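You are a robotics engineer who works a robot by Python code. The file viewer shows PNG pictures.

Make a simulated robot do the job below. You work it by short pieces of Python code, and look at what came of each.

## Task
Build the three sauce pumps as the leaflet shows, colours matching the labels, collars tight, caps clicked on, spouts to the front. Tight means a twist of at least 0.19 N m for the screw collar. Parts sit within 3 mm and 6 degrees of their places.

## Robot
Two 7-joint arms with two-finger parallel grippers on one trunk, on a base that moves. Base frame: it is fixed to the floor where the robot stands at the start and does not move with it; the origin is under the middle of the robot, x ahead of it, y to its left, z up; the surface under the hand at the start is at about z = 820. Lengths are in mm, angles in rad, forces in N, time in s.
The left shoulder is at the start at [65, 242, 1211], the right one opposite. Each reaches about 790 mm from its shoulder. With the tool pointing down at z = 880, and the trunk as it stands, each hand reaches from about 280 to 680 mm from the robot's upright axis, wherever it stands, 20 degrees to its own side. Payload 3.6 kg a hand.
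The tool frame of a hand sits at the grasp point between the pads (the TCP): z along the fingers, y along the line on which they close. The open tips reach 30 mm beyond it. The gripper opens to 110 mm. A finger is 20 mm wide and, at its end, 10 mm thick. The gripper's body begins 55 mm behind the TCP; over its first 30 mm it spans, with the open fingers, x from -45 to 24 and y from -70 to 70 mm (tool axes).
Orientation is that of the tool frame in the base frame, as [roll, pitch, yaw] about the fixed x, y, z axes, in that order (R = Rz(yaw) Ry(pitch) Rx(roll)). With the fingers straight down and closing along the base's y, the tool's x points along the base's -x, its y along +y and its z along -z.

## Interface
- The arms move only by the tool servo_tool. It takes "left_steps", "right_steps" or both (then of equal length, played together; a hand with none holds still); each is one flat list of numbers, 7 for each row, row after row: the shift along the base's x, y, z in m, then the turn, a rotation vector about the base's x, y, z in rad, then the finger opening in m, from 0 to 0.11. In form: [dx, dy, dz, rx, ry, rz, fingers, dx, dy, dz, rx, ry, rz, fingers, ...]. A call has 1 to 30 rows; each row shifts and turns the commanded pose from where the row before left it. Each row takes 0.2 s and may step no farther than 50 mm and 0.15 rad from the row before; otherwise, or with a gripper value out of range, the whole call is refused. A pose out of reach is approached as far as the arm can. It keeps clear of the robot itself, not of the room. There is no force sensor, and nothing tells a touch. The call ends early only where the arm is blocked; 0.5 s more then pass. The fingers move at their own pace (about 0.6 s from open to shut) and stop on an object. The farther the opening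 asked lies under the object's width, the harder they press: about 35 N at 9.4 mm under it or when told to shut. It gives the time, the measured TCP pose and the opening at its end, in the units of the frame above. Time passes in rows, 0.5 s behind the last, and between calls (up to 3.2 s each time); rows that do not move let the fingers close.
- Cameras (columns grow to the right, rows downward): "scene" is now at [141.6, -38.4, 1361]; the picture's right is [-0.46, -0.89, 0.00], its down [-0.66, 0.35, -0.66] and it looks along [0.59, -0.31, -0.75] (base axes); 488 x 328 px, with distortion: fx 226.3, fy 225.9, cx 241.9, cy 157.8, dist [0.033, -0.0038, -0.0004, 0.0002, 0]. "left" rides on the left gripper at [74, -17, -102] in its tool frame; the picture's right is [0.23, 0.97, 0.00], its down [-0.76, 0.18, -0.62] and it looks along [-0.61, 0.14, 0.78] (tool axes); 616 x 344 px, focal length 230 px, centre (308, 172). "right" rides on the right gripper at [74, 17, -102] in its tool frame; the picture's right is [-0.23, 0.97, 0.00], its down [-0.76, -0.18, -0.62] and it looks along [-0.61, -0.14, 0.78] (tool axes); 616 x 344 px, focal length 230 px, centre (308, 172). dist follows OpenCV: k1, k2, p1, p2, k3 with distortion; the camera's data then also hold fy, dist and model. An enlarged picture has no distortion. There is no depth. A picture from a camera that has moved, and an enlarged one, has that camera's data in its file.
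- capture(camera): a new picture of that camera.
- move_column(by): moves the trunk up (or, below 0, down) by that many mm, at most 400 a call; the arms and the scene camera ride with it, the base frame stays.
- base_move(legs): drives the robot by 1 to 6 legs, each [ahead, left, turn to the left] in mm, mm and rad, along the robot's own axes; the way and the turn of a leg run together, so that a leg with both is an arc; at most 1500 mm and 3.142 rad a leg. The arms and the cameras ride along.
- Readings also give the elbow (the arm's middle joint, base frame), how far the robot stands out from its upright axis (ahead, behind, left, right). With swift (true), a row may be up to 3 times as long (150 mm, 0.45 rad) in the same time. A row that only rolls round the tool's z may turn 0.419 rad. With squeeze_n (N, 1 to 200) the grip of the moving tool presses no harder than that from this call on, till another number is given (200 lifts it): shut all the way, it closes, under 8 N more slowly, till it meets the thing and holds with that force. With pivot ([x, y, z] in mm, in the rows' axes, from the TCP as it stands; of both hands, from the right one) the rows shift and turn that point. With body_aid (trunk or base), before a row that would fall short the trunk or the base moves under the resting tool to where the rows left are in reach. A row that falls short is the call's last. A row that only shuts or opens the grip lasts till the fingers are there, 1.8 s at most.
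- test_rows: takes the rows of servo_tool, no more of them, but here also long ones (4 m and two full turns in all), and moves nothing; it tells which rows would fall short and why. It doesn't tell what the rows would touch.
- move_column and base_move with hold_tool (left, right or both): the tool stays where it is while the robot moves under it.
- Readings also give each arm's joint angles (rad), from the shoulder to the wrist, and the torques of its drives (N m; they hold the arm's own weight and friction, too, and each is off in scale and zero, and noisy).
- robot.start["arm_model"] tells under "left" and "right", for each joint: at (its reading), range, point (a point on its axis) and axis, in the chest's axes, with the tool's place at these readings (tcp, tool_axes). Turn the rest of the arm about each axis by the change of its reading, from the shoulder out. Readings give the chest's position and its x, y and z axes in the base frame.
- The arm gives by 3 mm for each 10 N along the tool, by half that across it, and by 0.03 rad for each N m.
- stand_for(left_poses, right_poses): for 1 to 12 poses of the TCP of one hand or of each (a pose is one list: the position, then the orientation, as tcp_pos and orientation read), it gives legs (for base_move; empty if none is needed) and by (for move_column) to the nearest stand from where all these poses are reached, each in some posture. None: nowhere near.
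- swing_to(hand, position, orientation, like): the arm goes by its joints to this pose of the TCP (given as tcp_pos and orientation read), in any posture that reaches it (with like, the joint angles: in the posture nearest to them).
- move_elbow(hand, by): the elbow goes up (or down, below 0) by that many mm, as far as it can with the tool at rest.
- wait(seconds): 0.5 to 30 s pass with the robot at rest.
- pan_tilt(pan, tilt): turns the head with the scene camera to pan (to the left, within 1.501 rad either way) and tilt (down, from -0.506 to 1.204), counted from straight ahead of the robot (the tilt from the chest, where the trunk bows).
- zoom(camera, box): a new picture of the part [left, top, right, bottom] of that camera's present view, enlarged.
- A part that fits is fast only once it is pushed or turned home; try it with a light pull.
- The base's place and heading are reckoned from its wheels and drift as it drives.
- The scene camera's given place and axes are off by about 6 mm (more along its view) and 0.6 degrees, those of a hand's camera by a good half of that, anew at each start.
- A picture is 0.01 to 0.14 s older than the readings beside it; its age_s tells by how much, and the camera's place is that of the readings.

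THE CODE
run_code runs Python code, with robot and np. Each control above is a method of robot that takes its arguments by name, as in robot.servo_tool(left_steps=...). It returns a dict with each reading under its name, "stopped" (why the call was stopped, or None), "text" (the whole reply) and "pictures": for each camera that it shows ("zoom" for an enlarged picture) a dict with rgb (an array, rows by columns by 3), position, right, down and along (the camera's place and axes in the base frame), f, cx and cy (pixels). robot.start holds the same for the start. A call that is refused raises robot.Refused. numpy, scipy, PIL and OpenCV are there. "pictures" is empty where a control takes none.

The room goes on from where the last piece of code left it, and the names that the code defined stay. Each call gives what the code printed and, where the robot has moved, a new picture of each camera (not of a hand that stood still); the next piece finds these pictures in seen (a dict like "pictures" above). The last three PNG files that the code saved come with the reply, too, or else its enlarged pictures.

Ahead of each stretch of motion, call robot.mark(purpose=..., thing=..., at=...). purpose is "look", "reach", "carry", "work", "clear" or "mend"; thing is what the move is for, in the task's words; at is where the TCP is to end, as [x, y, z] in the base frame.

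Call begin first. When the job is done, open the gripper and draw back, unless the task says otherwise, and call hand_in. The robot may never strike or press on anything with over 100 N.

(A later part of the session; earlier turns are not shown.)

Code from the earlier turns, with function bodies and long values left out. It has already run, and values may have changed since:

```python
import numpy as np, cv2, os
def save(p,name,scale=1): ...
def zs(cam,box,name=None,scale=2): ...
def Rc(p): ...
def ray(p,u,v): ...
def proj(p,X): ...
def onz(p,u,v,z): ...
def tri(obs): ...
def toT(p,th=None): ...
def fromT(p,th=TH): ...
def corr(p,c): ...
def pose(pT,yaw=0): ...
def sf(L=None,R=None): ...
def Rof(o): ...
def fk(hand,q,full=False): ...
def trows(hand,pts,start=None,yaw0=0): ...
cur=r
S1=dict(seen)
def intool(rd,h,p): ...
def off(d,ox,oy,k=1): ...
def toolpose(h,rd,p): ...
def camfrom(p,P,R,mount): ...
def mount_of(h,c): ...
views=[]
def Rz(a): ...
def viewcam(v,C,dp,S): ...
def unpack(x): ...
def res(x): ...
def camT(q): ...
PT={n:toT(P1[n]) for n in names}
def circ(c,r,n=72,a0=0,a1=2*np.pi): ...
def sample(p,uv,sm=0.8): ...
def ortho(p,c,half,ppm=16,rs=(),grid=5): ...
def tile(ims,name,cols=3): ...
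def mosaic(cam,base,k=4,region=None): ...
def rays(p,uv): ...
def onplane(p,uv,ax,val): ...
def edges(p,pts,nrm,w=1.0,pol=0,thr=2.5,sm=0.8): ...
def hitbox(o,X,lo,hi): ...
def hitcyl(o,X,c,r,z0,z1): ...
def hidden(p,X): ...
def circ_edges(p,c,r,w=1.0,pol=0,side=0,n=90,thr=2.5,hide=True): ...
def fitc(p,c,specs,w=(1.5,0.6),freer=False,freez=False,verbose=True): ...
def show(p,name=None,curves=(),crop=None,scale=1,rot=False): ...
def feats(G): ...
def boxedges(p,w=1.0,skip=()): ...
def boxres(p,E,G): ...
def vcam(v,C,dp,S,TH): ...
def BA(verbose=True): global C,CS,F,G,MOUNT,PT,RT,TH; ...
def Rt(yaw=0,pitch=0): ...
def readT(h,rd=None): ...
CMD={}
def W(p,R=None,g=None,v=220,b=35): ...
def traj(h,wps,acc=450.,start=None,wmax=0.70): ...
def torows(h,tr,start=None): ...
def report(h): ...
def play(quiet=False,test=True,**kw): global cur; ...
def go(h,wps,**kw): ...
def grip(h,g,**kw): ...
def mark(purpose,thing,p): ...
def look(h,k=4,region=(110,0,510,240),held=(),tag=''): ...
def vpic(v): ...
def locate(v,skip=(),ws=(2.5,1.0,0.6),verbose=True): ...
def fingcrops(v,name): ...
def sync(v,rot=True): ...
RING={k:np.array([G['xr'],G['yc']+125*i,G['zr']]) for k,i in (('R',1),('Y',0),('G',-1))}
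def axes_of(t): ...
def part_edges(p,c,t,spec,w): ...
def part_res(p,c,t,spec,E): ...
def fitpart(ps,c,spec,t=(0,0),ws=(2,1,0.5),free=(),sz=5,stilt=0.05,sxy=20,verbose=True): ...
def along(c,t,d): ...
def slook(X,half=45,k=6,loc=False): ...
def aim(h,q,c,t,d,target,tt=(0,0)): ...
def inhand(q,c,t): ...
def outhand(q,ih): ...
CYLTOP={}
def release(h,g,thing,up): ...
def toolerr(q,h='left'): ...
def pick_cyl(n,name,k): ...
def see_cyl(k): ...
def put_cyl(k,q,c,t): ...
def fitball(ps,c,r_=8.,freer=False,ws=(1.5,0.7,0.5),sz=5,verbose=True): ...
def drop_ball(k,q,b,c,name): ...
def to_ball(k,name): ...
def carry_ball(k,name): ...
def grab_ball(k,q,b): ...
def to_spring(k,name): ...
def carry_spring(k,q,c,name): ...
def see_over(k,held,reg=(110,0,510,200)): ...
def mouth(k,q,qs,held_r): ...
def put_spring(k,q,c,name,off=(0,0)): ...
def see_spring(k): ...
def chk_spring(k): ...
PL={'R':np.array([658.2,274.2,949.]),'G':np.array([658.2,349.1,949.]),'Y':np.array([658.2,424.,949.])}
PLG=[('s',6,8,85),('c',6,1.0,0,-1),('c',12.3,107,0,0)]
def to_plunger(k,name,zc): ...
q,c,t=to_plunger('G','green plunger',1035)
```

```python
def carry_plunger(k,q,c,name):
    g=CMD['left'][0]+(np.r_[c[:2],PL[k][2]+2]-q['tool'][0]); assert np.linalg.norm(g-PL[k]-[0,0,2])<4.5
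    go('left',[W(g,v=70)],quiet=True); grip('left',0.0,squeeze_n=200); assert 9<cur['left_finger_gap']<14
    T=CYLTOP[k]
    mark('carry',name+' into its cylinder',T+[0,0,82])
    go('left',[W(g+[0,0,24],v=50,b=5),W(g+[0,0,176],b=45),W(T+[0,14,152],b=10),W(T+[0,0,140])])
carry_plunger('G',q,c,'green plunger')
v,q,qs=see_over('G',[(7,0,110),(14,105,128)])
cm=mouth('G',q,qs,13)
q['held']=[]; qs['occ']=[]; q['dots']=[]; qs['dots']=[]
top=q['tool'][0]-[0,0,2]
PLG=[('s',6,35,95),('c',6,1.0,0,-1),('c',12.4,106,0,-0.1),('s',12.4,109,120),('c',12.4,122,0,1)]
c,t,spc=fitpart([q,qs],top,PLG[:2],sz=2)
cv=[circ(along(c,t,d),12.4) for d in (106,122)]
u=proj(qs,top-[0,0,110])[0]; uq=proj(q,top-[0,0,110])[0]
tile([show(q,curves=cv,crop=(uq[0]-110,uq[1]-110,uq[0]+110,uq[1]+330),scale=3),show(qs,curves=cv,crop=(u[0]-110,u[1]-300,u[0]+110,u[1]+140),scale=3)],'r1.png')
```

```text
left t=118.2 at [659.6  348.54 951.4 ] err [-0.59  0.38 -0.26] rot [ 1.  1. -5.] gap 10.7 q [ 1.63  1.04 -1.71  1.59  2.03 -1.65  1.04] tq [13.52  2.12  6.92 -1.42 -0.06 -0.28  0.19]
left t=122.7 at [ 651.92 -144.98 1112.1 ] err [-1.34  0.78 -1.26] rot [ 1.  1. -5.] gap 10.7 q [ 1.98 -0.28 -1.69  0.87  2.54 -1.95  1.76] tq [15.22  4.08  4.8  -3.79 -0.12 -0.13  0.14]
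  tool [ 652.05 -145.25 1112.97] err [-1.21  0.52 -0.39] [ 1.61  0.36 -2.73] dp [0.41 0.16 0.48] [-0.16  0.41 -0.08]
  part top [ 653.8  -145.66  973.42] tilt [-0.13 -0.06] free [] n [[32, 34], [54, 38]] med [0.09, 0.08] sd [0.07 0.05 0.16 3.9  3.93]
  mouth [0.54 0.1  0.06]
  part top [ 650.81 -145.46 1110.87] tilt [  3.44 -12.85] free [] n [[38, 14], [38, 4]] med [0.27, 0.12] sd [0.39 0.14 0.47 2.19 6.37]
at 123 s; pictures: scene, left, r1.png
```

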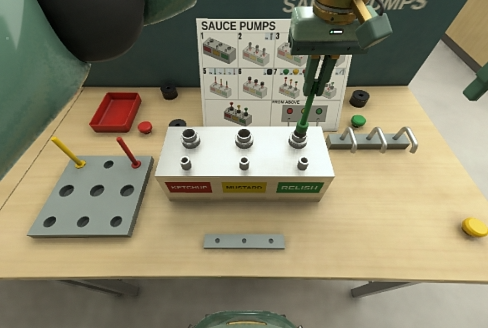

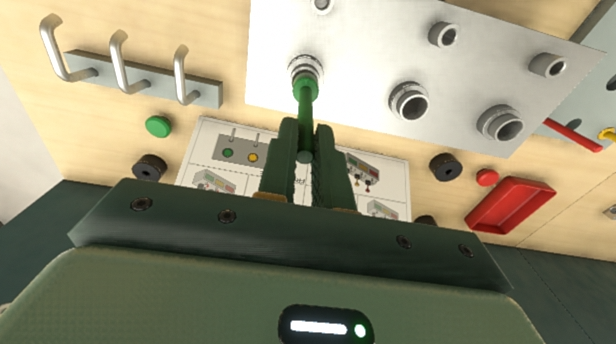

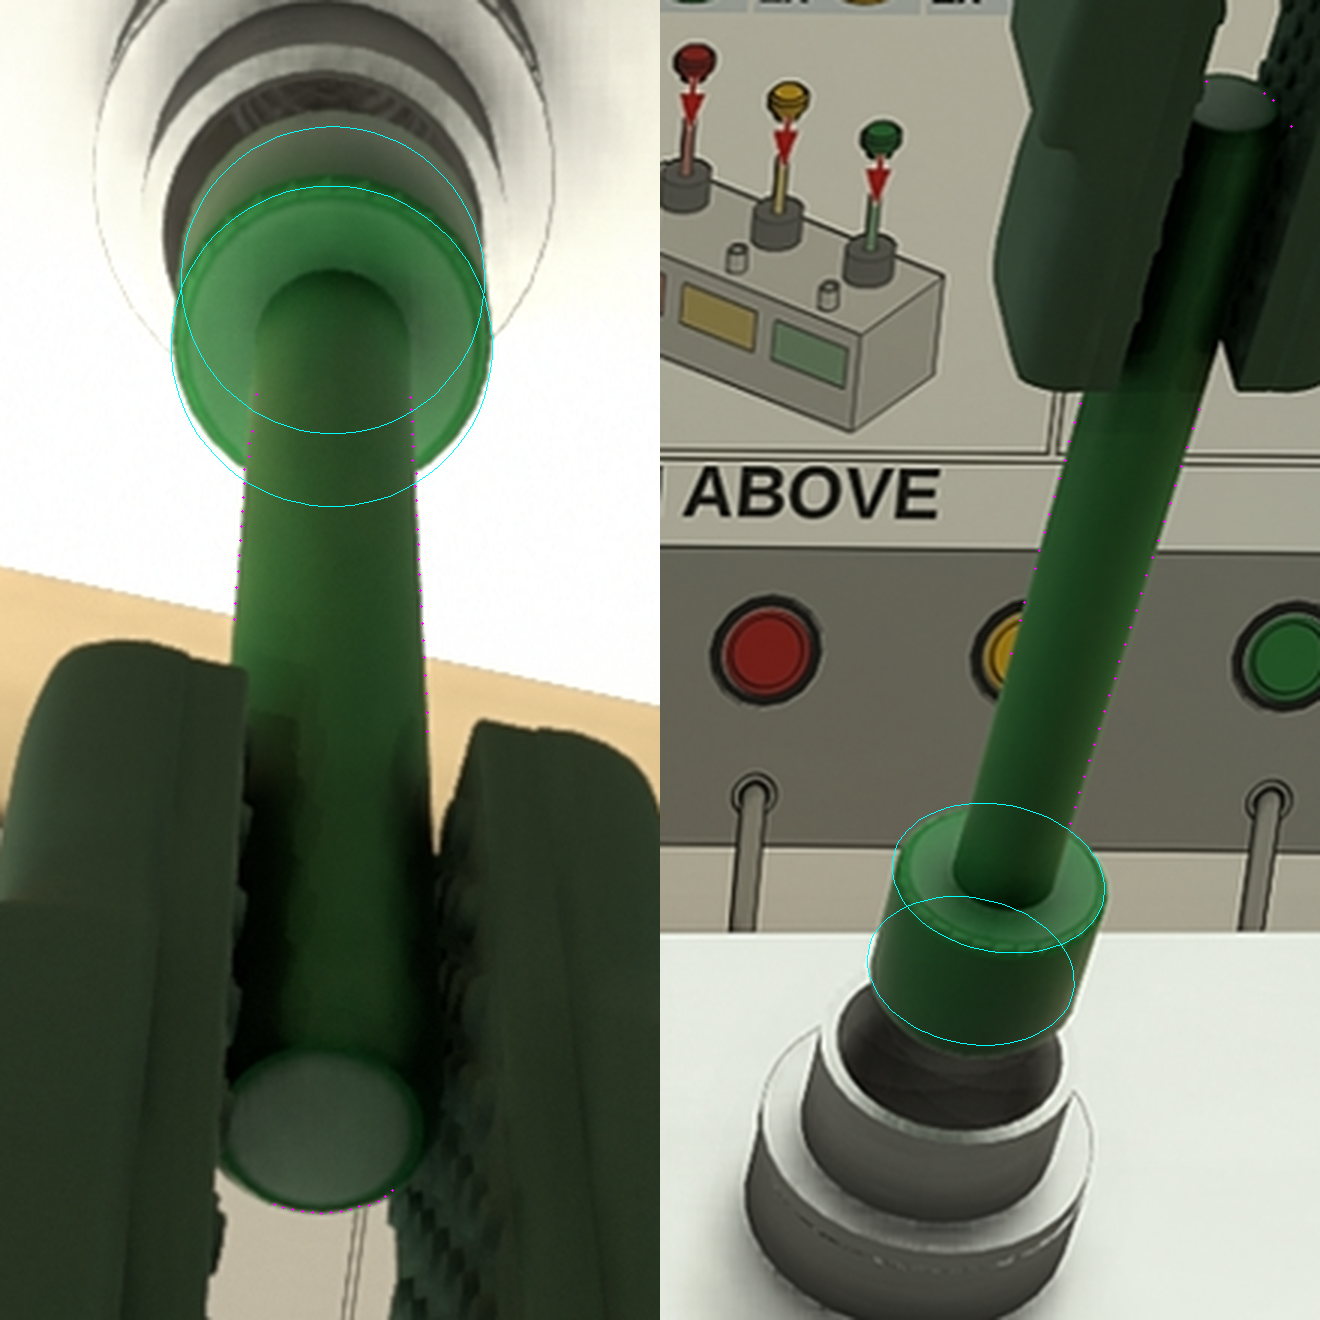

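```python
q['dots']=[]; qs['dots']=[]
PLG=[('s',5.9,35,92),('c',5.9,1.0,0,-1),('c',12.3,107,0,-0.3),('s',12.3,110,121),('c',12.3,123,0,1)]
c,t,spc=fitpart([q,qs],top,PLG,sz=2,ws=(1.5,0.8,0.5),free=[(0,1),(2,2),(4,2),(3,1),(4,1)])
print(along(c,t,123)-cm)
tile([show(q,crop=(uq[0]-110,uq[1]-110,uq[0]+110,uq[1]+330),scale=3),show(qs,crop=(u[0]-110,u[1]-300,u[0]+110,u[1]+140),scale=3)],'r1.png')
```

```text
part top [ 650.97 -145.26 1110.82] tilt [-0.35 -3.05] free [  5.85 105.69 122.75  12.32  12.33] n [[37, 13, 18, 41, 35], [48, 10, 20, 50, 21]] med [0.15, 0.14] sd [0.24 0.08 0.28 0.88 2.36]
[-2.45  0.36 14.4 ]
at 123 s; pictures: r1.png
```

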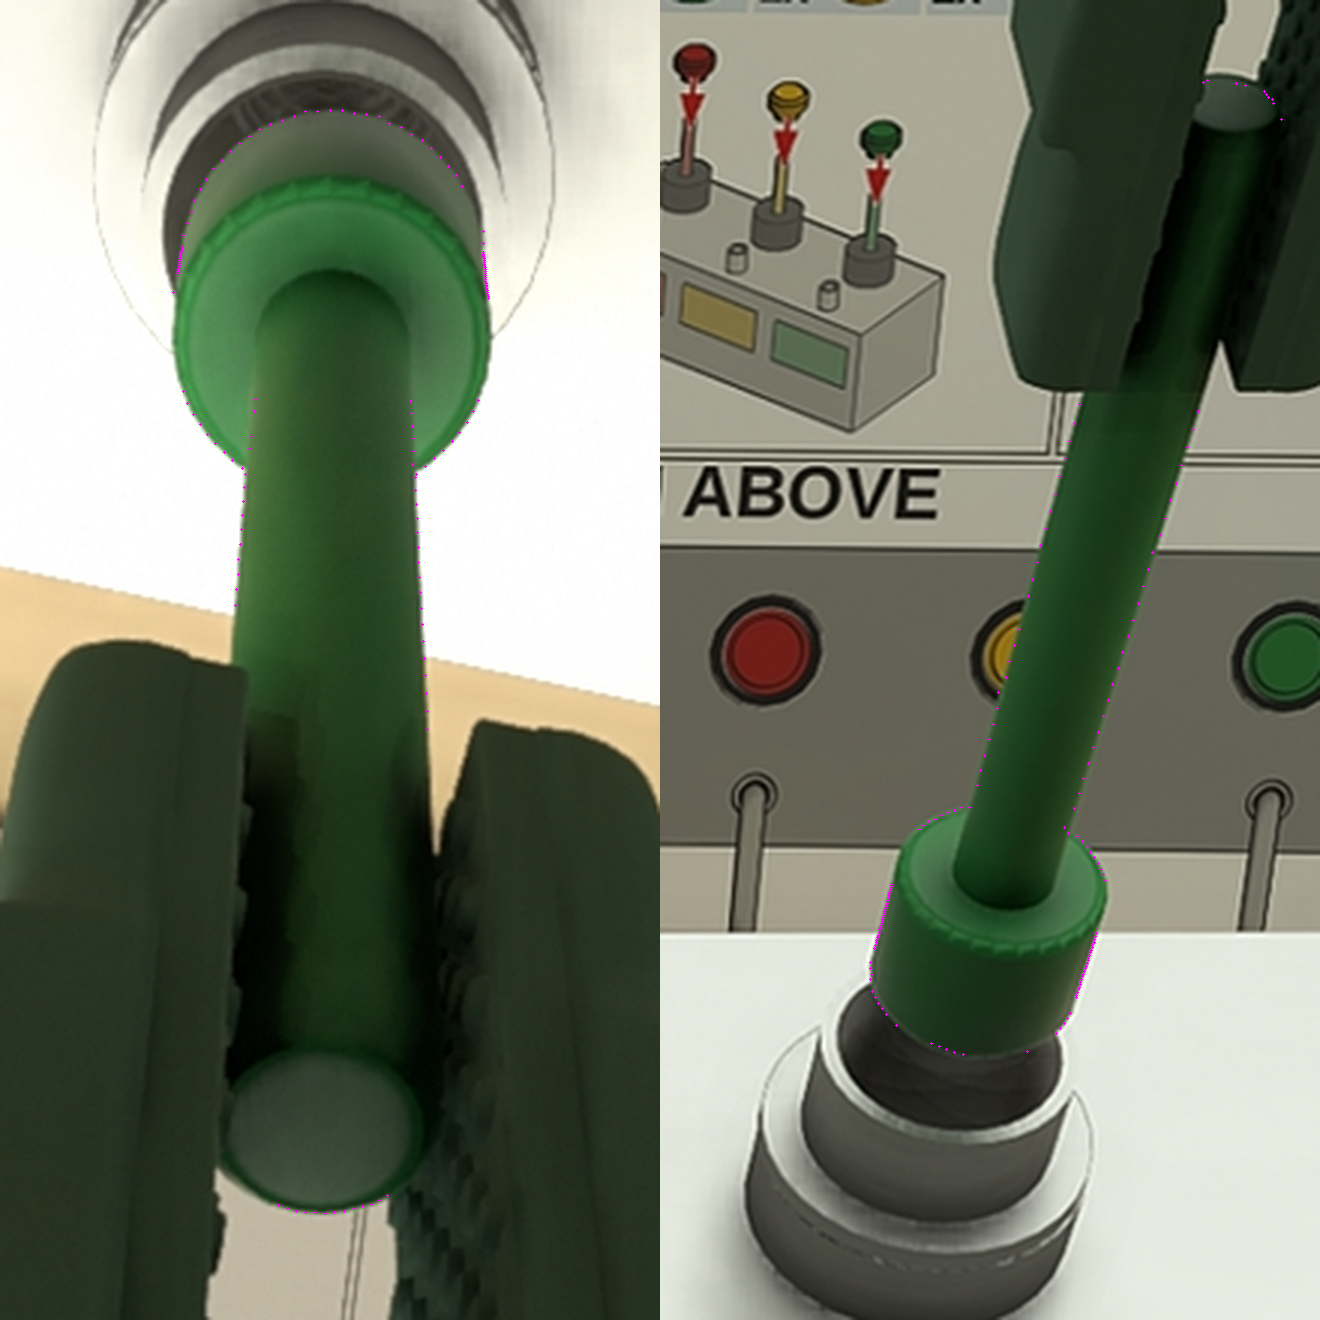

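```python
PLG=[('s',5.85,35,92),('c',5.9,1.0,0,-1),('c',12.3,105.7,0,-0.3),('s',12.32,110,121),('c',12.33,122.75,0,1)]
def put_plunger(k,q,c,t,cm,name,ztop):
    P,R=aim('left',q,c,t,124,cm)
    go('left',[W(P+[0,0,6],R,v=35,b=2),W(P+[0,0,-7],v=22)])
    ez=readT('left')[0][2]-CMD['left'][0][2]; assert ez<1.8,ez
    go('left',[W(P+[0,0,ztop-124-cm[2]],v=50)])
    mark('clear',name,CMD['left'][0]+[0,0,40]); play(left=[[CMD['left'][0],CMD['left'][1],0.036]]*2,test=False)
put_plunger('G',q,c,t,cm,'green plunger',1052)
v,q,qs=see_over('G',[])
STEM=[('s',5.85,6,60),('c',5.9,1.0,0,-1)]
tile([show(q,crop=(650,230,920,730),scale=2.4),show(qs,scale=1.5)],'r1.png')
```

```text
left t=123.9 at [ 656.41 -145.56 1091.6 ] err [ 0.31  0.61 -1.36] rot [ 1.  2. -2.] gap 10.7 q [ 1.94 -0.28 -1.71  0.86  2.5  -1.92  1.74] tq [16.32  3.55  4.99 -3.9  -0.22 -0.37  0.19]
left t=125.2 at [ 654.36 -145.35 1052.6 ] err [-1.74  0.82 -1.93] rot [-2.  2. -4.] gap 10.7 q [ 1.87 -0.27 -1.73  0.91  2.41 -1.83  1.73] tq [16.1   4.4   5.16 -3.43 -0.39 -0.48  0.14]
left t=126.2 at [ 654.48 -145.63 1052.5 ] err [-1.62  0.55 -2.03] rot [-2.  2. -4.] gap 35.7 q [ 1.87 -0.27 -1.73  0.91  2.41 -1.83  1.73] tq [16.35  3.22  5.44 -2.93 -0.02 -0.19  0.16]
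  tool [ 655.65 -145.46 1053.51] err [-0.45  0.72 -1.02] [-0.87  1.11 -3.52] dp [1.33 0.42 0.84] [-0.15  0.45 -0.19]
at 126 s; pictures: scene, left
```

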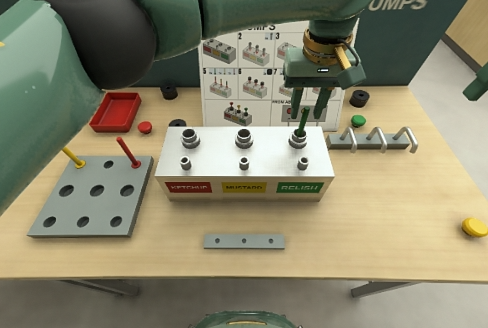

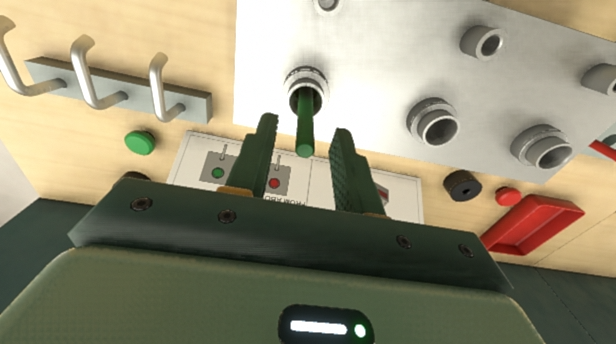

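```python
q['dots']=[];qs['dots']=[]
tile([show(q,crop=(650,230,920,730),scale=2.4),show(qs,scale=1.5)],'r3.png')
c,t,spc=fitpart([q,qs],[654,-145.6,1043],STEM,sz=10,ws=(4,2,1,0.5)); print(along(c,t,c[2]-973.4),along(c,t,115))
u=proj(qs,c)[0]
tile([show(q,crop=(650,280,920,680),scale=2.4),show(qs,crop=(u[0]-135,u[1]-120,u[0]+135,u[1]+280),scale=2.4)],'r2.png')
```

```text
part top [ 653.56 -145.64 1046.26] tilt [-0.95 -7.39] free [] n [[49, 38], [50, 22]] med [0.27, 0.17] sd [0.22 0.06 0.28 1.92 7.6 ]
[ 654.1  -145.71  973.4 ] [ 654.41 -145.75  931.26]
at 126 s; pictures: r2.png
```

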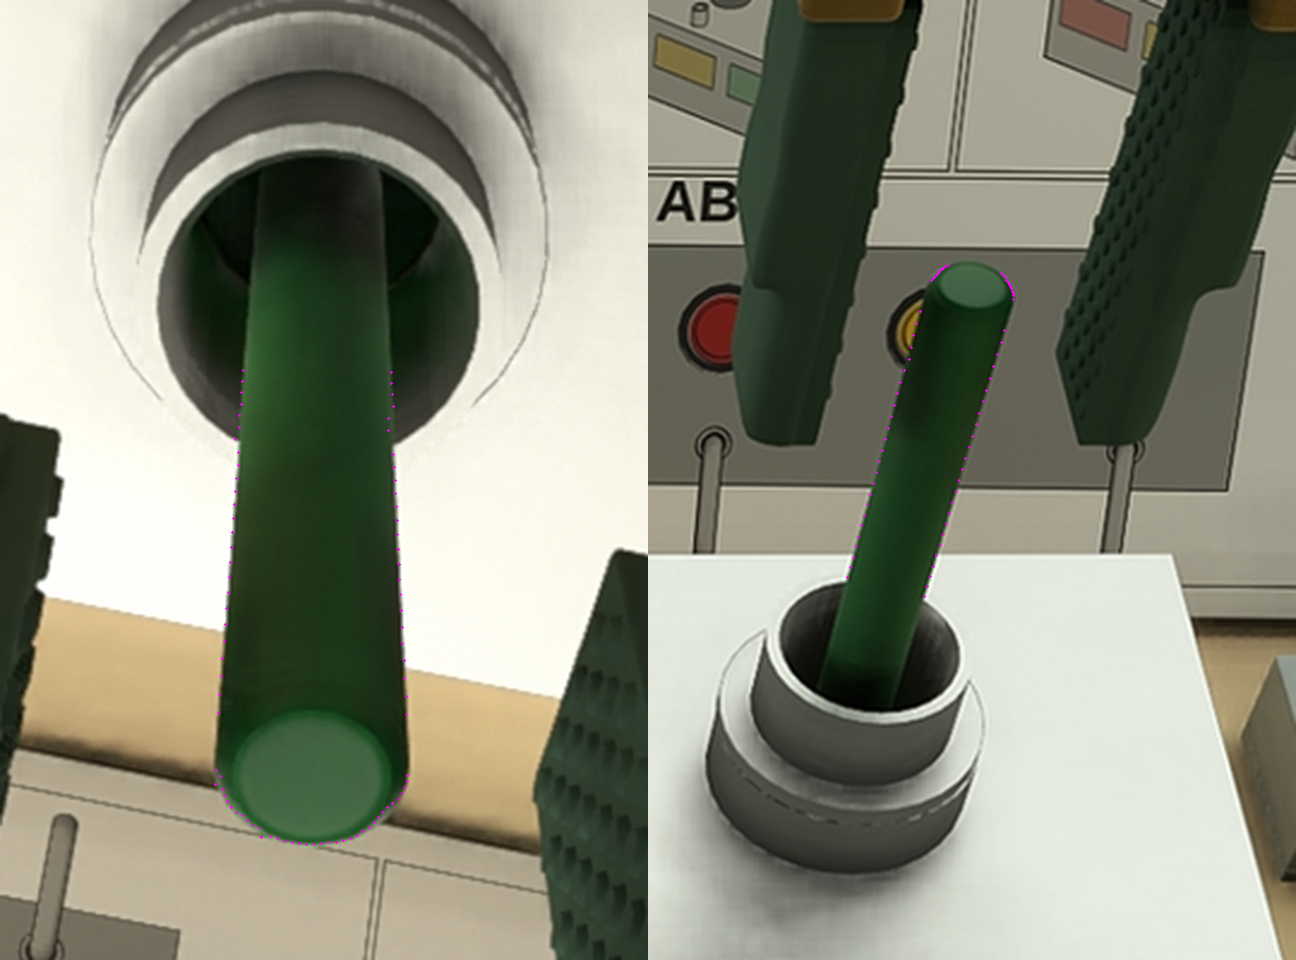

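```python
STEMTOP={'G':c.copy()}
def see_plunger(k):
    v,q,qs=see_over(k,[(7,0,110),(14,105,128)])
    cm=mouth(k,q,qs,13); q['held']=[]; qs['occ']=[]; q['dots']=[]; qs['dots']=[]
    top=q['tool'][0]-[0,0,2]
    c,t,spc=fitpart([q,qs],top,PLG,sz=2,ws=(2.5,1.5,0.8,0.5)); print('  foot',along(c,t,124)-cm)
    u=proj(qs,top-[0,0,110])[0]; uq=proj(q,top-[0,0,110])[0]
    tile([show(q,crop=(uq[0]-110,uq[1]-110,uq[0]+110,uq[1]+330),scale=2.2),show(qs,crop=(u[0]-110,u[1]-300,u[0]+110,u[1]+140),scale=2.2)],'r2.png')
    return q,c,t,cm
q,c,t=to_plunger('Y','yellow plunger',1105)
carry_plunger('Y',q,c,'yellow plunger')
q,c,t,cm=see_plunger('Y')
```

```text
left t=130.3 at [657.46 425.05 995.7 ] err [-0.74  1.05 -1.3 ] rot [-2. -3. -6.] gap 35.7 q [ 1.68  1.16 -1.61  1.48  2.14 -1.82  0.9 ] tq [12.11  1.4   7.09 -1.72 -0.1  -0.15  0.22]
(array([-0.97,  1.77, -0.58]), array([-0.  , -0.  , -0.01]))
  part top [657.74 423.86 948.9 ] tilt [-0.42 -4.62] free [] n [[49, 37]] med [0.11] sd [0.26 0.07 0.47 1.58 7.  ]
left t=132.3 at [659.1  423.25 951.3 ] err [ 0.38  1.16 -0.28] rot [-2. -1. -6.] gap 10.9 q [ 1.58  1.14 -1.61  1.46  2.05 -1.69  0.84] tq [12.82  2.52  7.26 -1.17 -0.03 -0.17  0.18]
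left t=136.3 at [ 653.66  -21.57 1112.6 ] err [ 0.4  -0.8  -0.76] rot [-2. -1. -6.] gap 10.9 q [ 1.99  0.16 -1.7   1.38  2.48 -1.88  1.8 ] tq [15.97  2.86  7.08 -2.7  -0.09 -0.16  0.13]
  tool [ 653.31  -20.53 1112.39] err [ 0.05  0.24 -0.97] [-1.2  -1.76 -4.3 ] dp [-0.43  0.59 -0.64] [-0.16  0.45 -0.08]
  part top [653.66 -20.43 973.36] tilt [ 0.04 -0.27] free [] n [[37, 34], [56, 37]] med [0.09, 0.08] sd [0.07 0.05 0.17 3.9  3.92]
  mouth [ 0.4   0.34 -0.  ]
  part top [ 653.42  -20.63 1110.16] tilt [-1.96 -4.13] free [] n [[39, 14, 19, 44, 36], [46, 10, 20, 50, 25]] med [0.16, 0.16] sd [0.19 0.08 0.23 0.82 1.15]
  foot [ 0.27 -0.44 12.8 ]
at 136 s; pictures: scene, left, r1.png, r2.png
```

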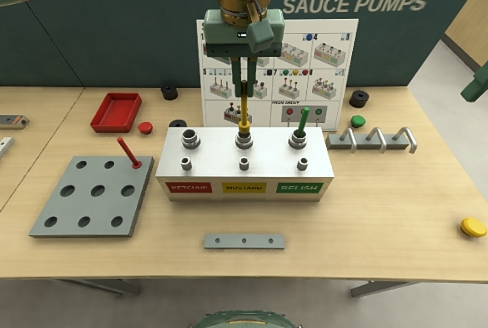

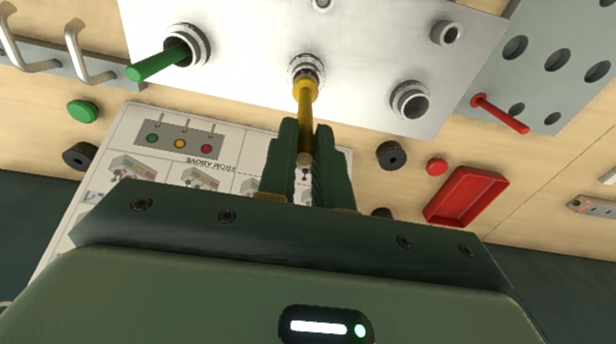

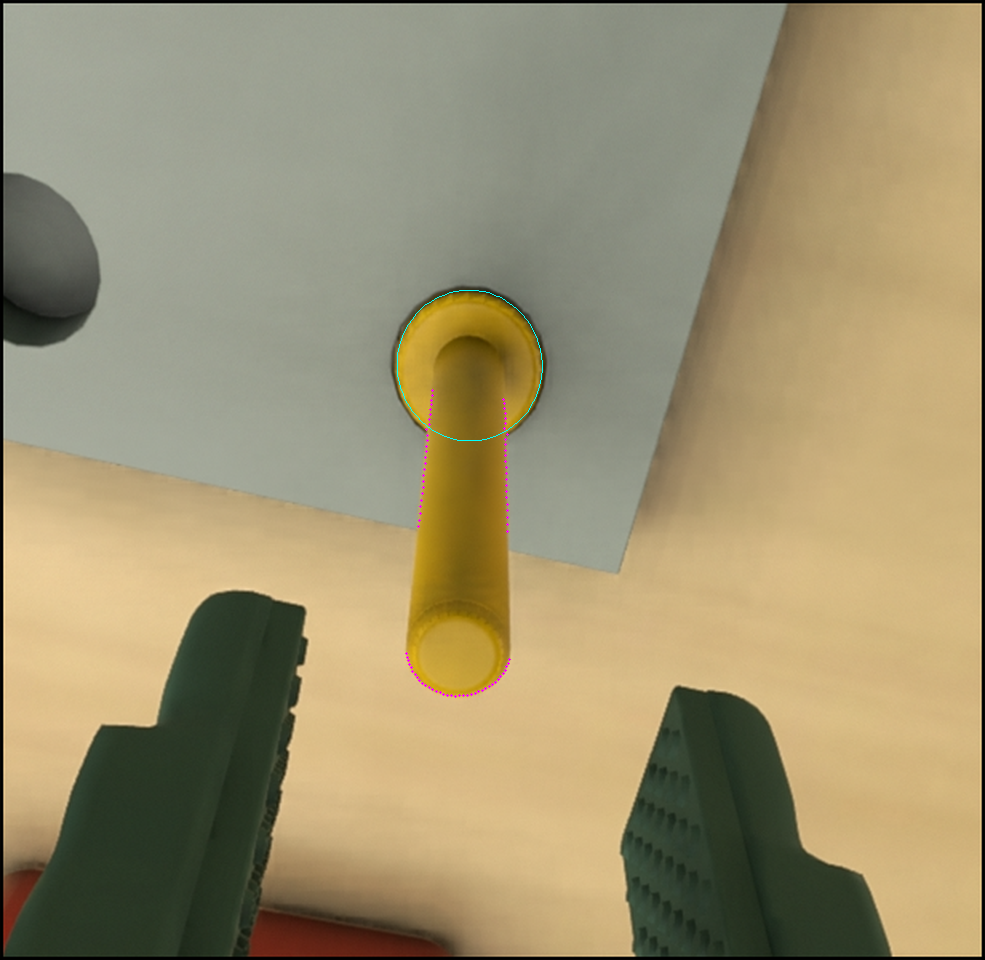

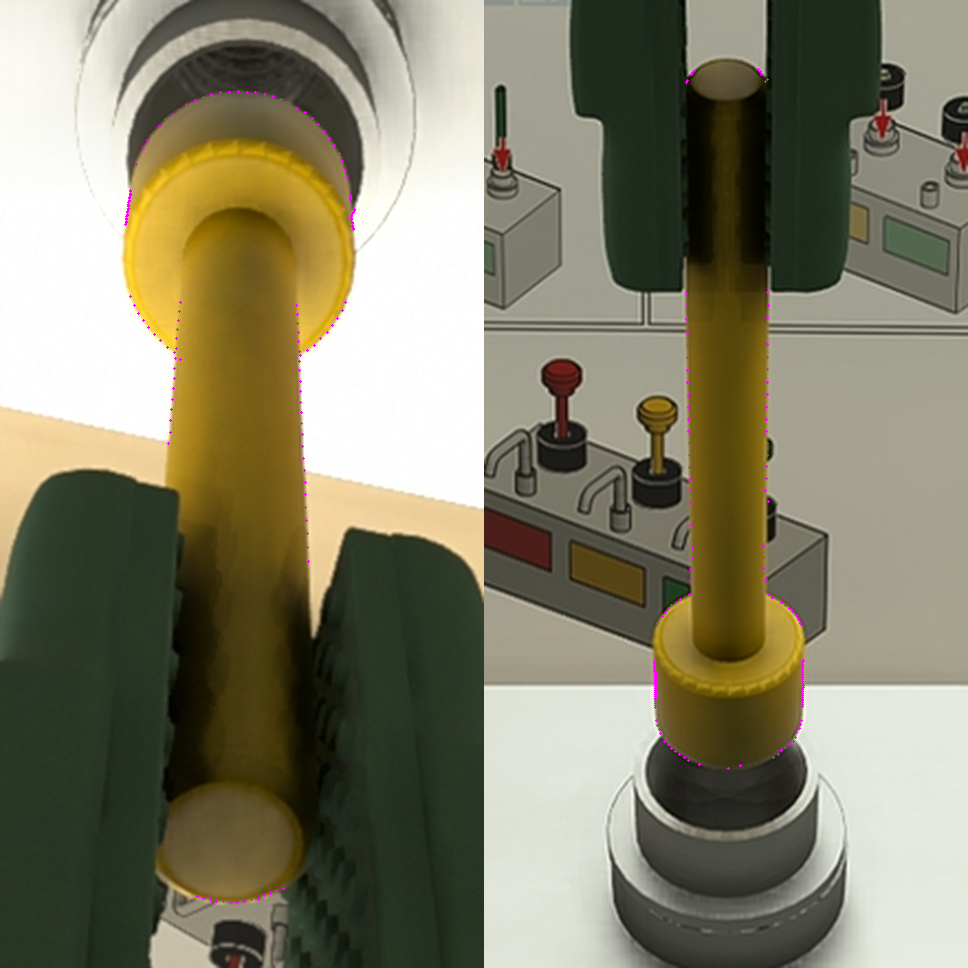

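```python
put_plunger('Y',q,c,t,cm,'yellow plunger',1047.5)
v,q,qs=see_over('Y',[])
c,t,spc=fitpart([q,qs],cm*[1,1,0]+[0,0,1046.3],STEM,sz=10,ws=(3,2,1,0.5)); STEMTOP['Y']=c.copy()
assert abs(c[2]-1046.3)<2
q,c,t=to_plunger('R','red plunger',1105)
carry_plunger('R',q,c,'red plunger')
q,c,t,cm=see_plunger('R')
```

```text
left t=137.6 at [ 654.36  -18.88 1093.4 ] err [ 0.85  1.69 -0.16] rot [-4. -7. -6.] gap 10.9 q [ 1.96  0.17 -1.71  1.41  2.42 -1.85  1.79] tq [15.96  2.99  6.93 -3.05 -0.01 -0.22  0.14]
left t=138.9 at [ 652.69  -19.81 1050.1 ] err [-0.82  0.76 -0.6 ] rot [-5. -7. -6.] gap 10.9 q [ 1.88  0.17 -1.73  1.44  2.31 -1.77  1.78] tq [16.73  2.61  6.77 -2.34  0.02 -0.18  0.21]
left t=139.7 at [ 652.9   -20.05 1050.  ] err [-0.61  0.52 -0.7 ] rot [-6.  3. -5.] gap 35.7 q [ 1.87  0.17 -1.73  1.43  2.32 -1.77  1.77] tq [16.5   1.91  6.91 -3.13  0.01 -0.24  0.19]
  tool [ 652.9   -19.61 1049.78] err [-0.61  0.96 -0.93] [-5.4   3.21 -4.96] dp [ 0.25  0.31 -0.22] [-0.14  0.48 -0.09]
  part top [ 652.3   -20.15 1047.16] tilt [  0.42 -12.84] free [] n [[50, 38], [47, 33]] med [0.23, 0.17] sd [ 0.33  0.07  0.38  2.64 12.79]
left t=142.5 at [657.96 274.76 996.3 ] err [-0.24  0.56 -0.7 ] rot [-2.  1. -6.] gap 35.7 q [ 1.73  0.94 -1.69  1.7   2.13 -1.78  1.3 ] tq [13.91  1.46  7.44 -1.64 -0.1  -0.18  0.14]
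(array([-0.07,  1.03, -0.96]), array([-0.  ,  0.  , -0.01]))
  part top [657.52 273.59 949.02] tilt [ 0.33 -1.61] free [] n [[49, 37]] med [0.14] sd [0.26 0.07 0.47 1.72 7.33]
left t=144.2 at [657.66 274.96 949.8 ] err [ 0.06  2.4  -2.16] rot [-2.  1. -6.] gap 10.6 q [ 1.63  0.93 -1.69  1.69  2.02 -1.68  1.26] tq [14.44  1.12  7.3  -1.08 -0.08 -0.22  0.18]
left t=147.0 at [ 652.01  104.96 1111.4 ] err [-1.25  0.73 -1.96] rot [-2.  1. -6.] gap 10.6 q [ 2.01  0.52 -1.71  1.64  2.46 -1.91  1.7 ] tq [15.3   1.63  7.14 -2.82 -0.08 -0.16  0.15]
  tool [ 652.24  105.6  1112.43] err [-1.03  1.37 -0.93] [-1.19 -0.21 -4.91] dp [0.49 0.56 0.89] [-0.15  0.47 -0.3 ]
  part top [653.82 104.56 973.33] tilt [ 0.27 -0.1 ] free [] n [[33, 34], [58, 33]] med [0.09, 0.09] sd [0.07 0.05 0.17 3.89 3.9 ]
  mouth [ 0.56  0.33 -0.03]
  part top [ 653.58  105.53 1110.82] tilt [-2.38 -2.66] free [] n [[36, 12, 18, 43, 34], [48, 9, 18, 49, 24]] med [0.2, 0.26] sd [0.19 0.1  0.22 0.94 1.14]
  foot [ 0.09  0.67 13.49]
at 147 s; pictures: scene, left, r1.png, r2.png
```

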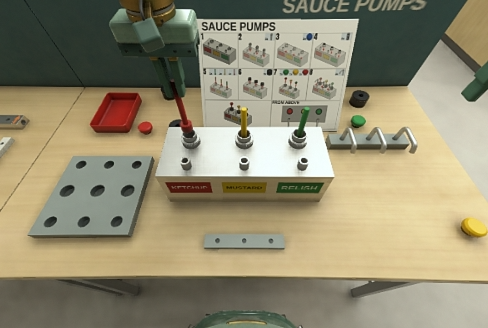

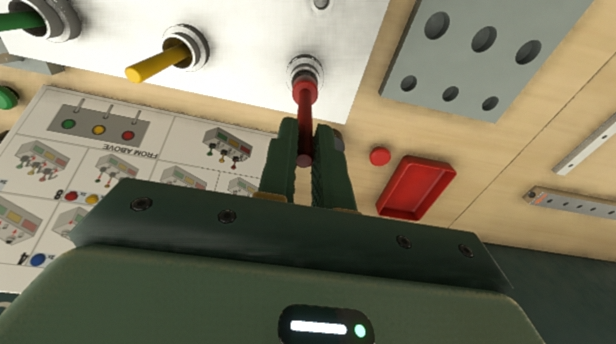

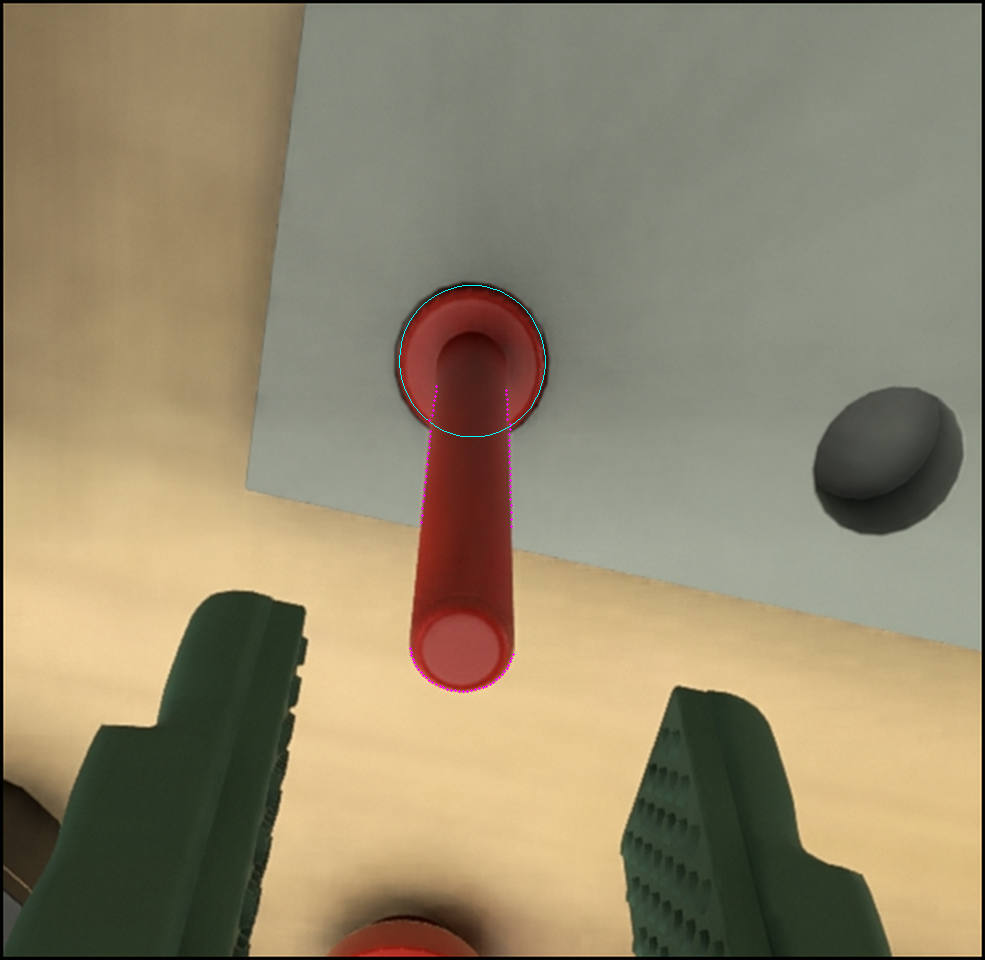

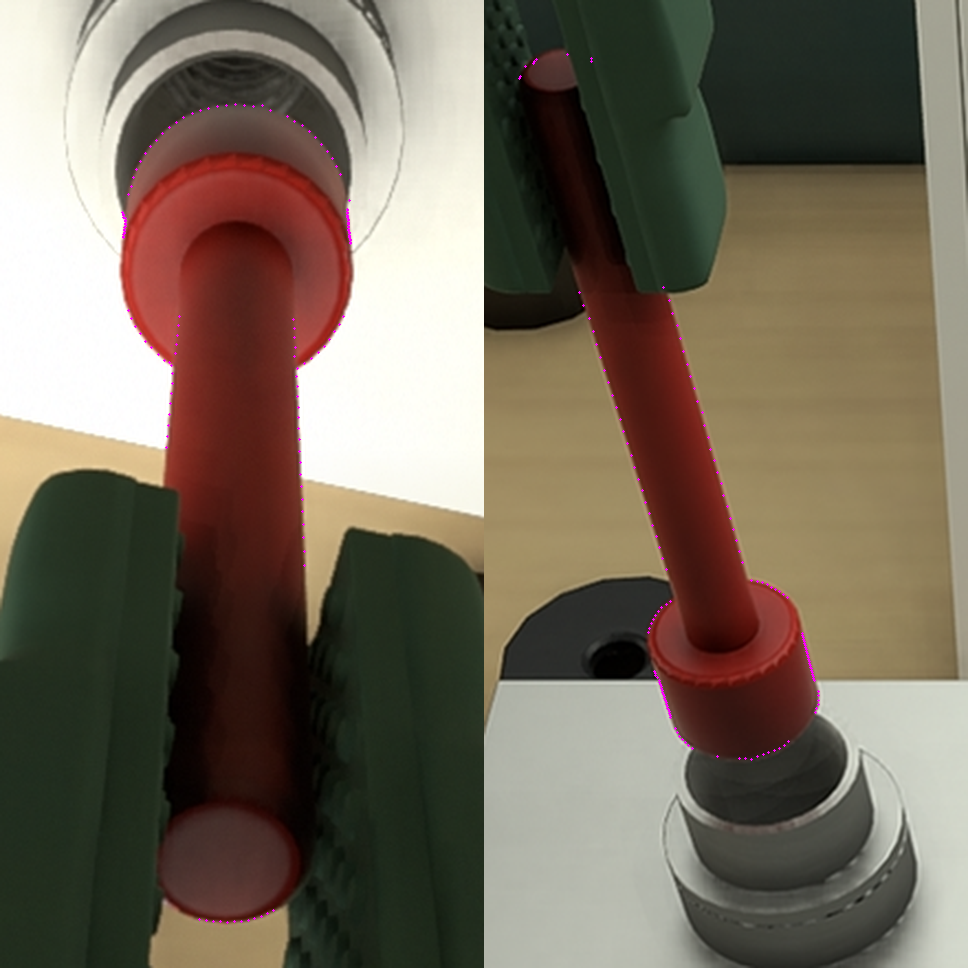

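```python
qred=q
put_plunger('R',q,c,t,cm,'red plunger',1047.5)
v,q,qs=see_over('R',[])
c,t,spc=fitpart([q,qs],cm*[1,1,0]+[0,0,1046.3],STEM,sz=10,ws=(3,2,1,0.5)); STEMTOP['R']=c.copy(); print(STEMTOP)
QV=[vpic(vv) for vv in views]
COL=[('c',26.3,0,0,0),('c',8.2,0,0,0),('s',26.3,4,28),('c',26.3,32,0,1)]
COLP={}
for n,idx in (('colL2',(2,5,8,9)),('colL',(0,3,5)),('colR',(0,3,4,5,10))):
    ps=[QV[i] for i in idx]
    c,t,spc=fitpart(ps,PT[n]+[0.7,0.7,0],COL,stilt=0.002,free=[(0,1),(1,1),(3,2)],ws=(2,1,0.6)); COLP[n]=c
tl=[]
for n,i in (('colL2',9),('colL2',5),('colL',3),('colR',4),('colR',10),('colR',3)):
    qq=QV[i]; u=proj(qq,COLP[n]-[0,0,15])[0]; s_=int(45*qq['f']/np.linalg.norm(COLP[n]-qq['position'])); tl.append(show(qq,crop=(u[0]-s_,u[1]-s_,u[0]+s_,u[1]+s_),scale=250/s_))
tile(tl,'r1.png')
s3=QV[3]
print('leaf',tri([(QV[3],1020+62/1.5,54/1.5),(QV[2],0,0)])[1])
lb=onz(s3,1308+589,400+299,821); print('leaflet BR',lb, 'BL',onz(QV[5],1700+225,889,821))
```

```text
left t=148.4 at [ 652.72  104.83 1091.4 ] err [-0.79  1.56 -1.48] rot [-4.  0. -8.] gap 10.6 q [ 1.95  0.53 -1.69  1.65  2.4  -1.9   1.71] tq [15.44  0.75  7.35 -3.04 -0.09 -0.2   0.15]
left t=149.9 at [ 652.46  103.63 1049.8 ] err [-1.04  0.37 -0.25] rot [-4.  2. -8.] gap 10.6 q [ 1.86  0.53 -1.7   1.67  2.29 -1.83  1.69] tq [15.62  1.25  7.4  -2.56 -0.37 -0.11  0.18]
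left t=150.6 at [ 653.08  103.46 1050.3 ] err [-0.42  0.2   0.25] rot [-4.  2. -8.] gap 35.6 q [ 1.86  0.53 -1.7   1.67  2.29 -1.83  1.69] tq [15.85  1.89  7.41 -2.03 -0.07 -0.21  0.15]
  tool [ 653.91  104.39 1050.35] err [0.41 1.12 0.31] [-3.5   2.01 -6.64] dp [0.37 0.84 0.2 ] [-0.14  0.47 -0.29]
  part top [ 653.89  104.37 1046.27] tilt [-6.45 15.59] free [] n [[48, 38], [49, 27]] med [0.2, 0.24] sd [ 0.37  0.09  0.44  3.24 13.83]
{'G': array([ 653.56, -145.64, 1046.26]), 'Y': array([ 652.3 ,  -20.15, 1047.16]), 'R': array([ 653.89,  104.37, 1046.27])}
  part top [798.34 184.8  853.4 ] tilt [-0.25  0.3 ] free [26.47  7.98 33.13] n [[2, 0, 0, 20], [60, 64, 38, 33], [0, 0, 0, 0], [52, 51, 22, 23]] med [0.13, 0.18, 0.0, 0.24] sd [0.22 0.17 0.34 1.89 1.93]
  part top [982.89 249.91 851.87] tilt [-0.05  0.04] free [26.68  7.69 33.03] n [[4, 28, 32, 19], [17, 29, 31, 10], [0, 0, 0, 10]] med [0.11, 0.14, 0.19] sd [1.03 0.4  0.74 1.97 1.99]
  part top [ 937.02 -413.36  853.44] tilt [-0.1   0.25] free [26.38  7.98 32.67] n [[36, 24, 28, 2], [48, 34, 21, 7], [6, 0, 12, 33], [0, 0, 0, 0], [0, 0, 17, 7]] med [0.18, 0.17, 0.25, 0.0, 0.33] sd [0.35 0.19 0.29 1.94 1.97]
leaf [57.3, 57.3]
leaflet BR [ 801.83 -312.77  821.  ] BL [807.94 109.21 821.  ]
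at 151 s; pictures: scene, left, r1.png
```

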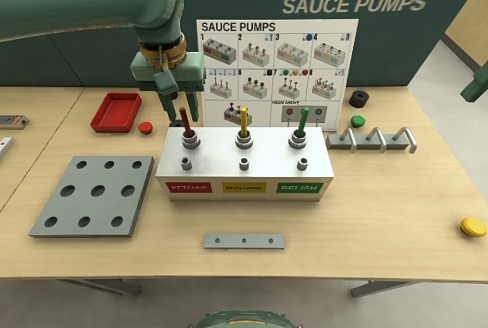

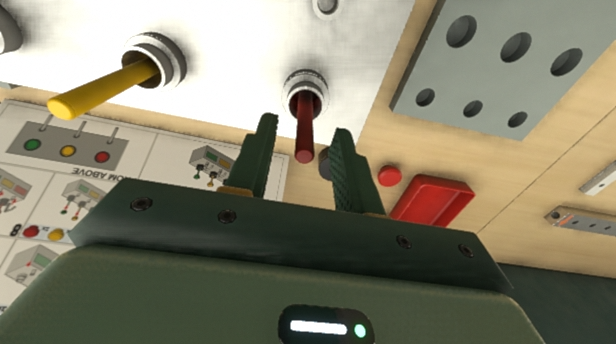

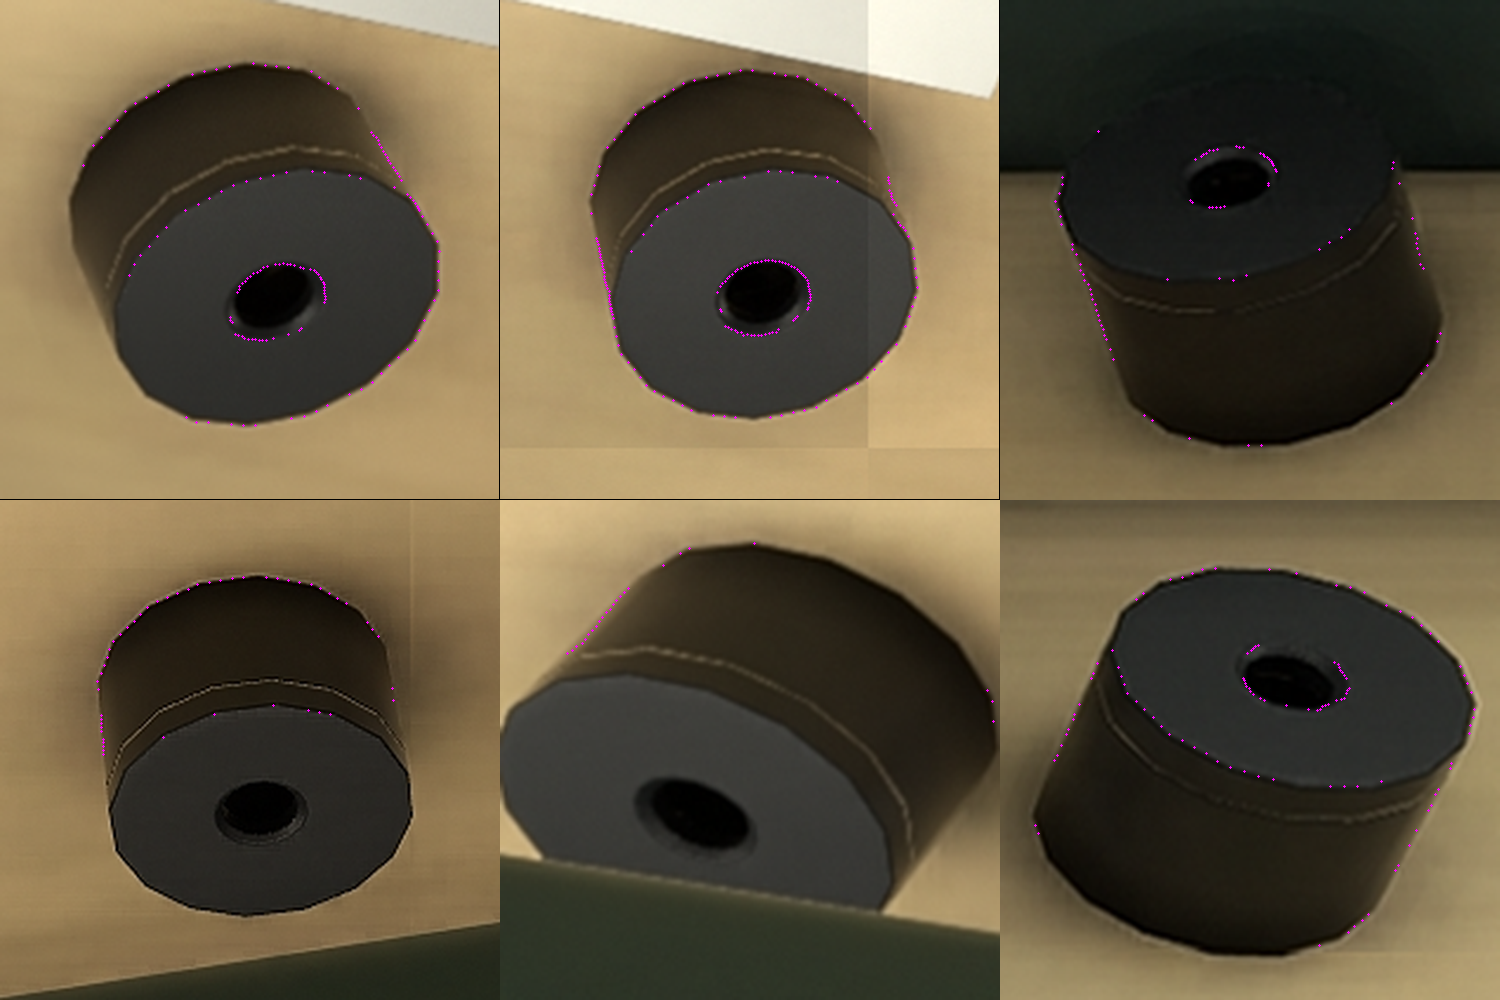

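```python
dTL=rays(s3,np.array([[1061.,36]]))[0]; o=s3['position']; TL=o+dTL*(109.2-o[1])/dTL[1]
dTR=rays(s3,np.array([[2018.,38]]))[0]; TR=o+dTR*(-312.8-o[1])/dTR[1]; print(TL,TR)
print('wall',onz(s3,700,400+40,821),onz(s3,1308+990,400+35,821),'edge',onz(vpic(dict(cam='scene',pic=S1['scene'],dp=np.zeros(6),stand=1))|dict(dist=S1['scene']['dist']),244,277,821))
def boxpts(lo,hi,n=5):
    g=np.stack(np.meshgrid(*[np.linspace(a,b,n) for a,b in zip(lo,hi)]),-1).reshape(-1,3); return g
def sph(c,r_,n=60):
    i=np.arange(n)+.5; z=1-2*i/n; a=i*2.39996; return np.array(c)+r_*np.c_[np.sqrt(1-z*z)*np.cos(a),np.sqrt(1-z*z)*np.sin(a),z]
def handpts(h,gap):
    sg=1 if h=='left' else -1; g=gap/2; P={}
    P['fing']=np.r_[tuple(np.r_[boxpts([-10,sy*g,0],[10,sy*(g+11),30],4),boxpts([-12,sy*g,-55],[12,sy*(g+19),0],4)] for sy in (-1,1))]
    P['body']=np.r_[boxpts([-45,-70,-85],[24,70,-55],8),boxpts([-50,-72,-125],[32,72,-85],6)]
    P['cam']=sph([81,-19*sg,-111],32); P['wrist']=np.r_[sph([0,0,-150],48),sph([0,0,-195],58)]
    return P
def sdbox(X,lo,hi):
    d=np.maximum(np.array(lo)-X,X-np.array(hi)); return np.linalg.norm(np.maximum(d,0),axis=1)+np.minimum(d.max(1),0)
def sdcyl(X,c,r_,z0,z1):
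    a=np.linalg.norm(X[:,:2]-c[:2],axis=1)-r_; b=np.maximum(z0-X[:,2],X[:,2]-z1); return np.hypot(np.maximum(a,0),np.maximum(b,0))+np.minimum(np.maximum(a,b),0)
LEAN=np.arctan2((TL[0]+TR[0])/2-805,(TL[2]+TR[2])/2-821); LH=np.hypot((TL[0]+TR[0])/2-805,(TL[2]+TR[2])/2-821); print(np.degrees(LEAN),LH)
def sdleaf(X):
    Y=X-[805,0,821]; u=Y[:,0]*np.sin(LEAN)+Y[:,2]*np.cos(LEAN); n=Y[:,0]*np.cos(LEAN)-Y[:,2]*np.sin(LEAN)
    return np.minimum(sdbox(np.c_[u,Y[:,1],n],[0,-314,-3],[LH+5,110,8]),sdbox(X,[830,-314,821],[930,110,900]))
OBS={'box':lambda X:sdbox(X,[559,-211,821],[704,169,943]),'leaf':sdleaf,'wall':lambda X:1026-X[:,0],'table':lambda X:X[:,2]-821,
 'tray':lambda X:sdbox(X,[795,325,821],[945,450,858]),'spouts':lambda X:sdbox(X,[670,-472,821],[768,-290,915])}
for k in RING:
    OBS['stem'+k]=lambda X,k=k:np.minimum(sdcyl(X,RING[k],6,943,1047),sdcyl(X,RING[k],21,943,974))
    OBS['sock'+k]=lambda X,k=k:sdcyl(X,RING[k]-[70,0,0],10.5,943,968)
def clear(h,tr,gap=None,held=None,lim=25,skip=()):
    best={}
    for i,(p,R,g) in enumerate(tr):
        hp=handpts(h,gap or g*1000)
        if held is not None: hp['held']=held
        for a,pts in hp.items():
            X=R.apply(pts)+p
            for b,f in OBS.items():
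                if b in skip: continue
                d=f(X).min()
                if d<lim and d<best.get((a,b),(99,))[0]: best[(a,b)]=(round(float(d),1),i)
    print('  clearance',len(tr),'rows',best)
gp=COLP['colL2']+[0,0,16.5]
for yaw in (0,0.6,0.9,1.1,1.3,-0.6,-1.0): print(yaw,end=''); clear('left',[[gp,Rt(yaw),0.076]],lim=35,skip=('table',))
```

```text
[ 971.82  109.2  1078.73] [ 944.47 -312.8  1086.69]
wall [1025.21  389.36  821.  ] [1025.69 -615.27  821.  ] edge [387.88 -20.72 821.  ]
30.335408245128054 303.22464116199126
0  clearance 1 rows {('fing', 'leaf'): (24.7, 0), ('body', 'leaf'): (17.1, 0), ('cam', 'box'): (8.6, 0)}
0.6  clearance 1 rows {('fing', 'leaf'): (22.5, 0), ('body', 'leaf'): (26.5, 0), ('cam', 'box'): (23.0, 0)}
0.9  clearance 1 rows {('fing', 'leaf'): (30.0, 0), ('body', 'leaf'): (24.2, 0)}
1.1  clearance 1 rows {('body', 'box'): (28.0, 0), ('body', 'leaf'): (24.2, 0)}
1.3  clearance 1 rows {('body', 'box'): (20.7, 0), ('body', 'leaf'): (30.5, 0)}
-0.6  clearance 1 rows {('body', 'box'): (29.8, 0), ('body', 'leaf'): (34.7, 0), ('cam', 'box'): (32.1, 0)}
-1.0  clearance 1 rows {('body', 'box'): (20.7, 0)}
at 151 s; pictures: none, as the robot has not moved
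```

```python
qred['held']=[]; 
for k in ('Y','G'):
    c,t,spc=fitpart([qred,q,qs],STEMTOP[k],STEM,sz=10,ws=(2,1,0.5)); STEMTOP[k]=c.copy()
P=CMD['left'][0].copy(); pre=COLP['colL2']+[0,0,52]
wps=[W([P[0],P[1],1100],b=16),W([790,183,1050],Rt(1.1),0.076,b=45),W(pre+[0,0,40],b=20),W(pre)]
tr=traj('left',wps); clear('left',tr)
mark('reach','first collar',gp)
play(left=tr)
v=look('left',region=(154,20,462,170),tag='pre collar'); q=vpic(v); print(toolerr(q))
COL=[('c',26.4,0,0,0),('c',8.0,0,0,0),('s',26.4,4,28),('c',26.4,33,0,1)]
c,t,_=fitpart([q],COLP['colL2'],COL,stilt=0.002,sz=0.7); show(q,'r1.png')
```

```text
part top [ 653.39  -20.08 1045.88] tilt [0.67 0.95] free [] n [[50, 38], [21, 0], [40, 25]] med [0.17, 0.22, 0.32] sd [0.12 0.14 0.19 4.53 3.81]
  part top [ 653.56 -145.64 1046.26] tilt [0. 0.] free [] n [[0, 0], [0, 0], [0, 0]] med [0.0, 0.0, 0.0] sd [20. 20. 10. 50. 50.]
  clearance 15 rows {('fing', 'stemR'): (11.4, 0)}
left t=154.0 at [798.6  186.64 905.3 ] err [ 0.26  1.83 -0.1 ] rot [ 0.  1. -1.] gap 75.8 q [ 1.57  0.24 -1.83  0.64  2.19 -1.55  1.94] tq [19.47  1.95  4.02 -2.21 -0.06 -0.14  0.23]
(array([-0.44,  2.17, -0.44]), array([ 0.,  0., -0.]))
  part top [797.9  183.94 854.97] tilt [ 0.91 -1.37] free [] n [[79, 80, 41, 35]] med [0.98] sd [0.04 0.07 0.16 1.61 1.59]
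at 154 s; pictures: scene, left, r1.png
```

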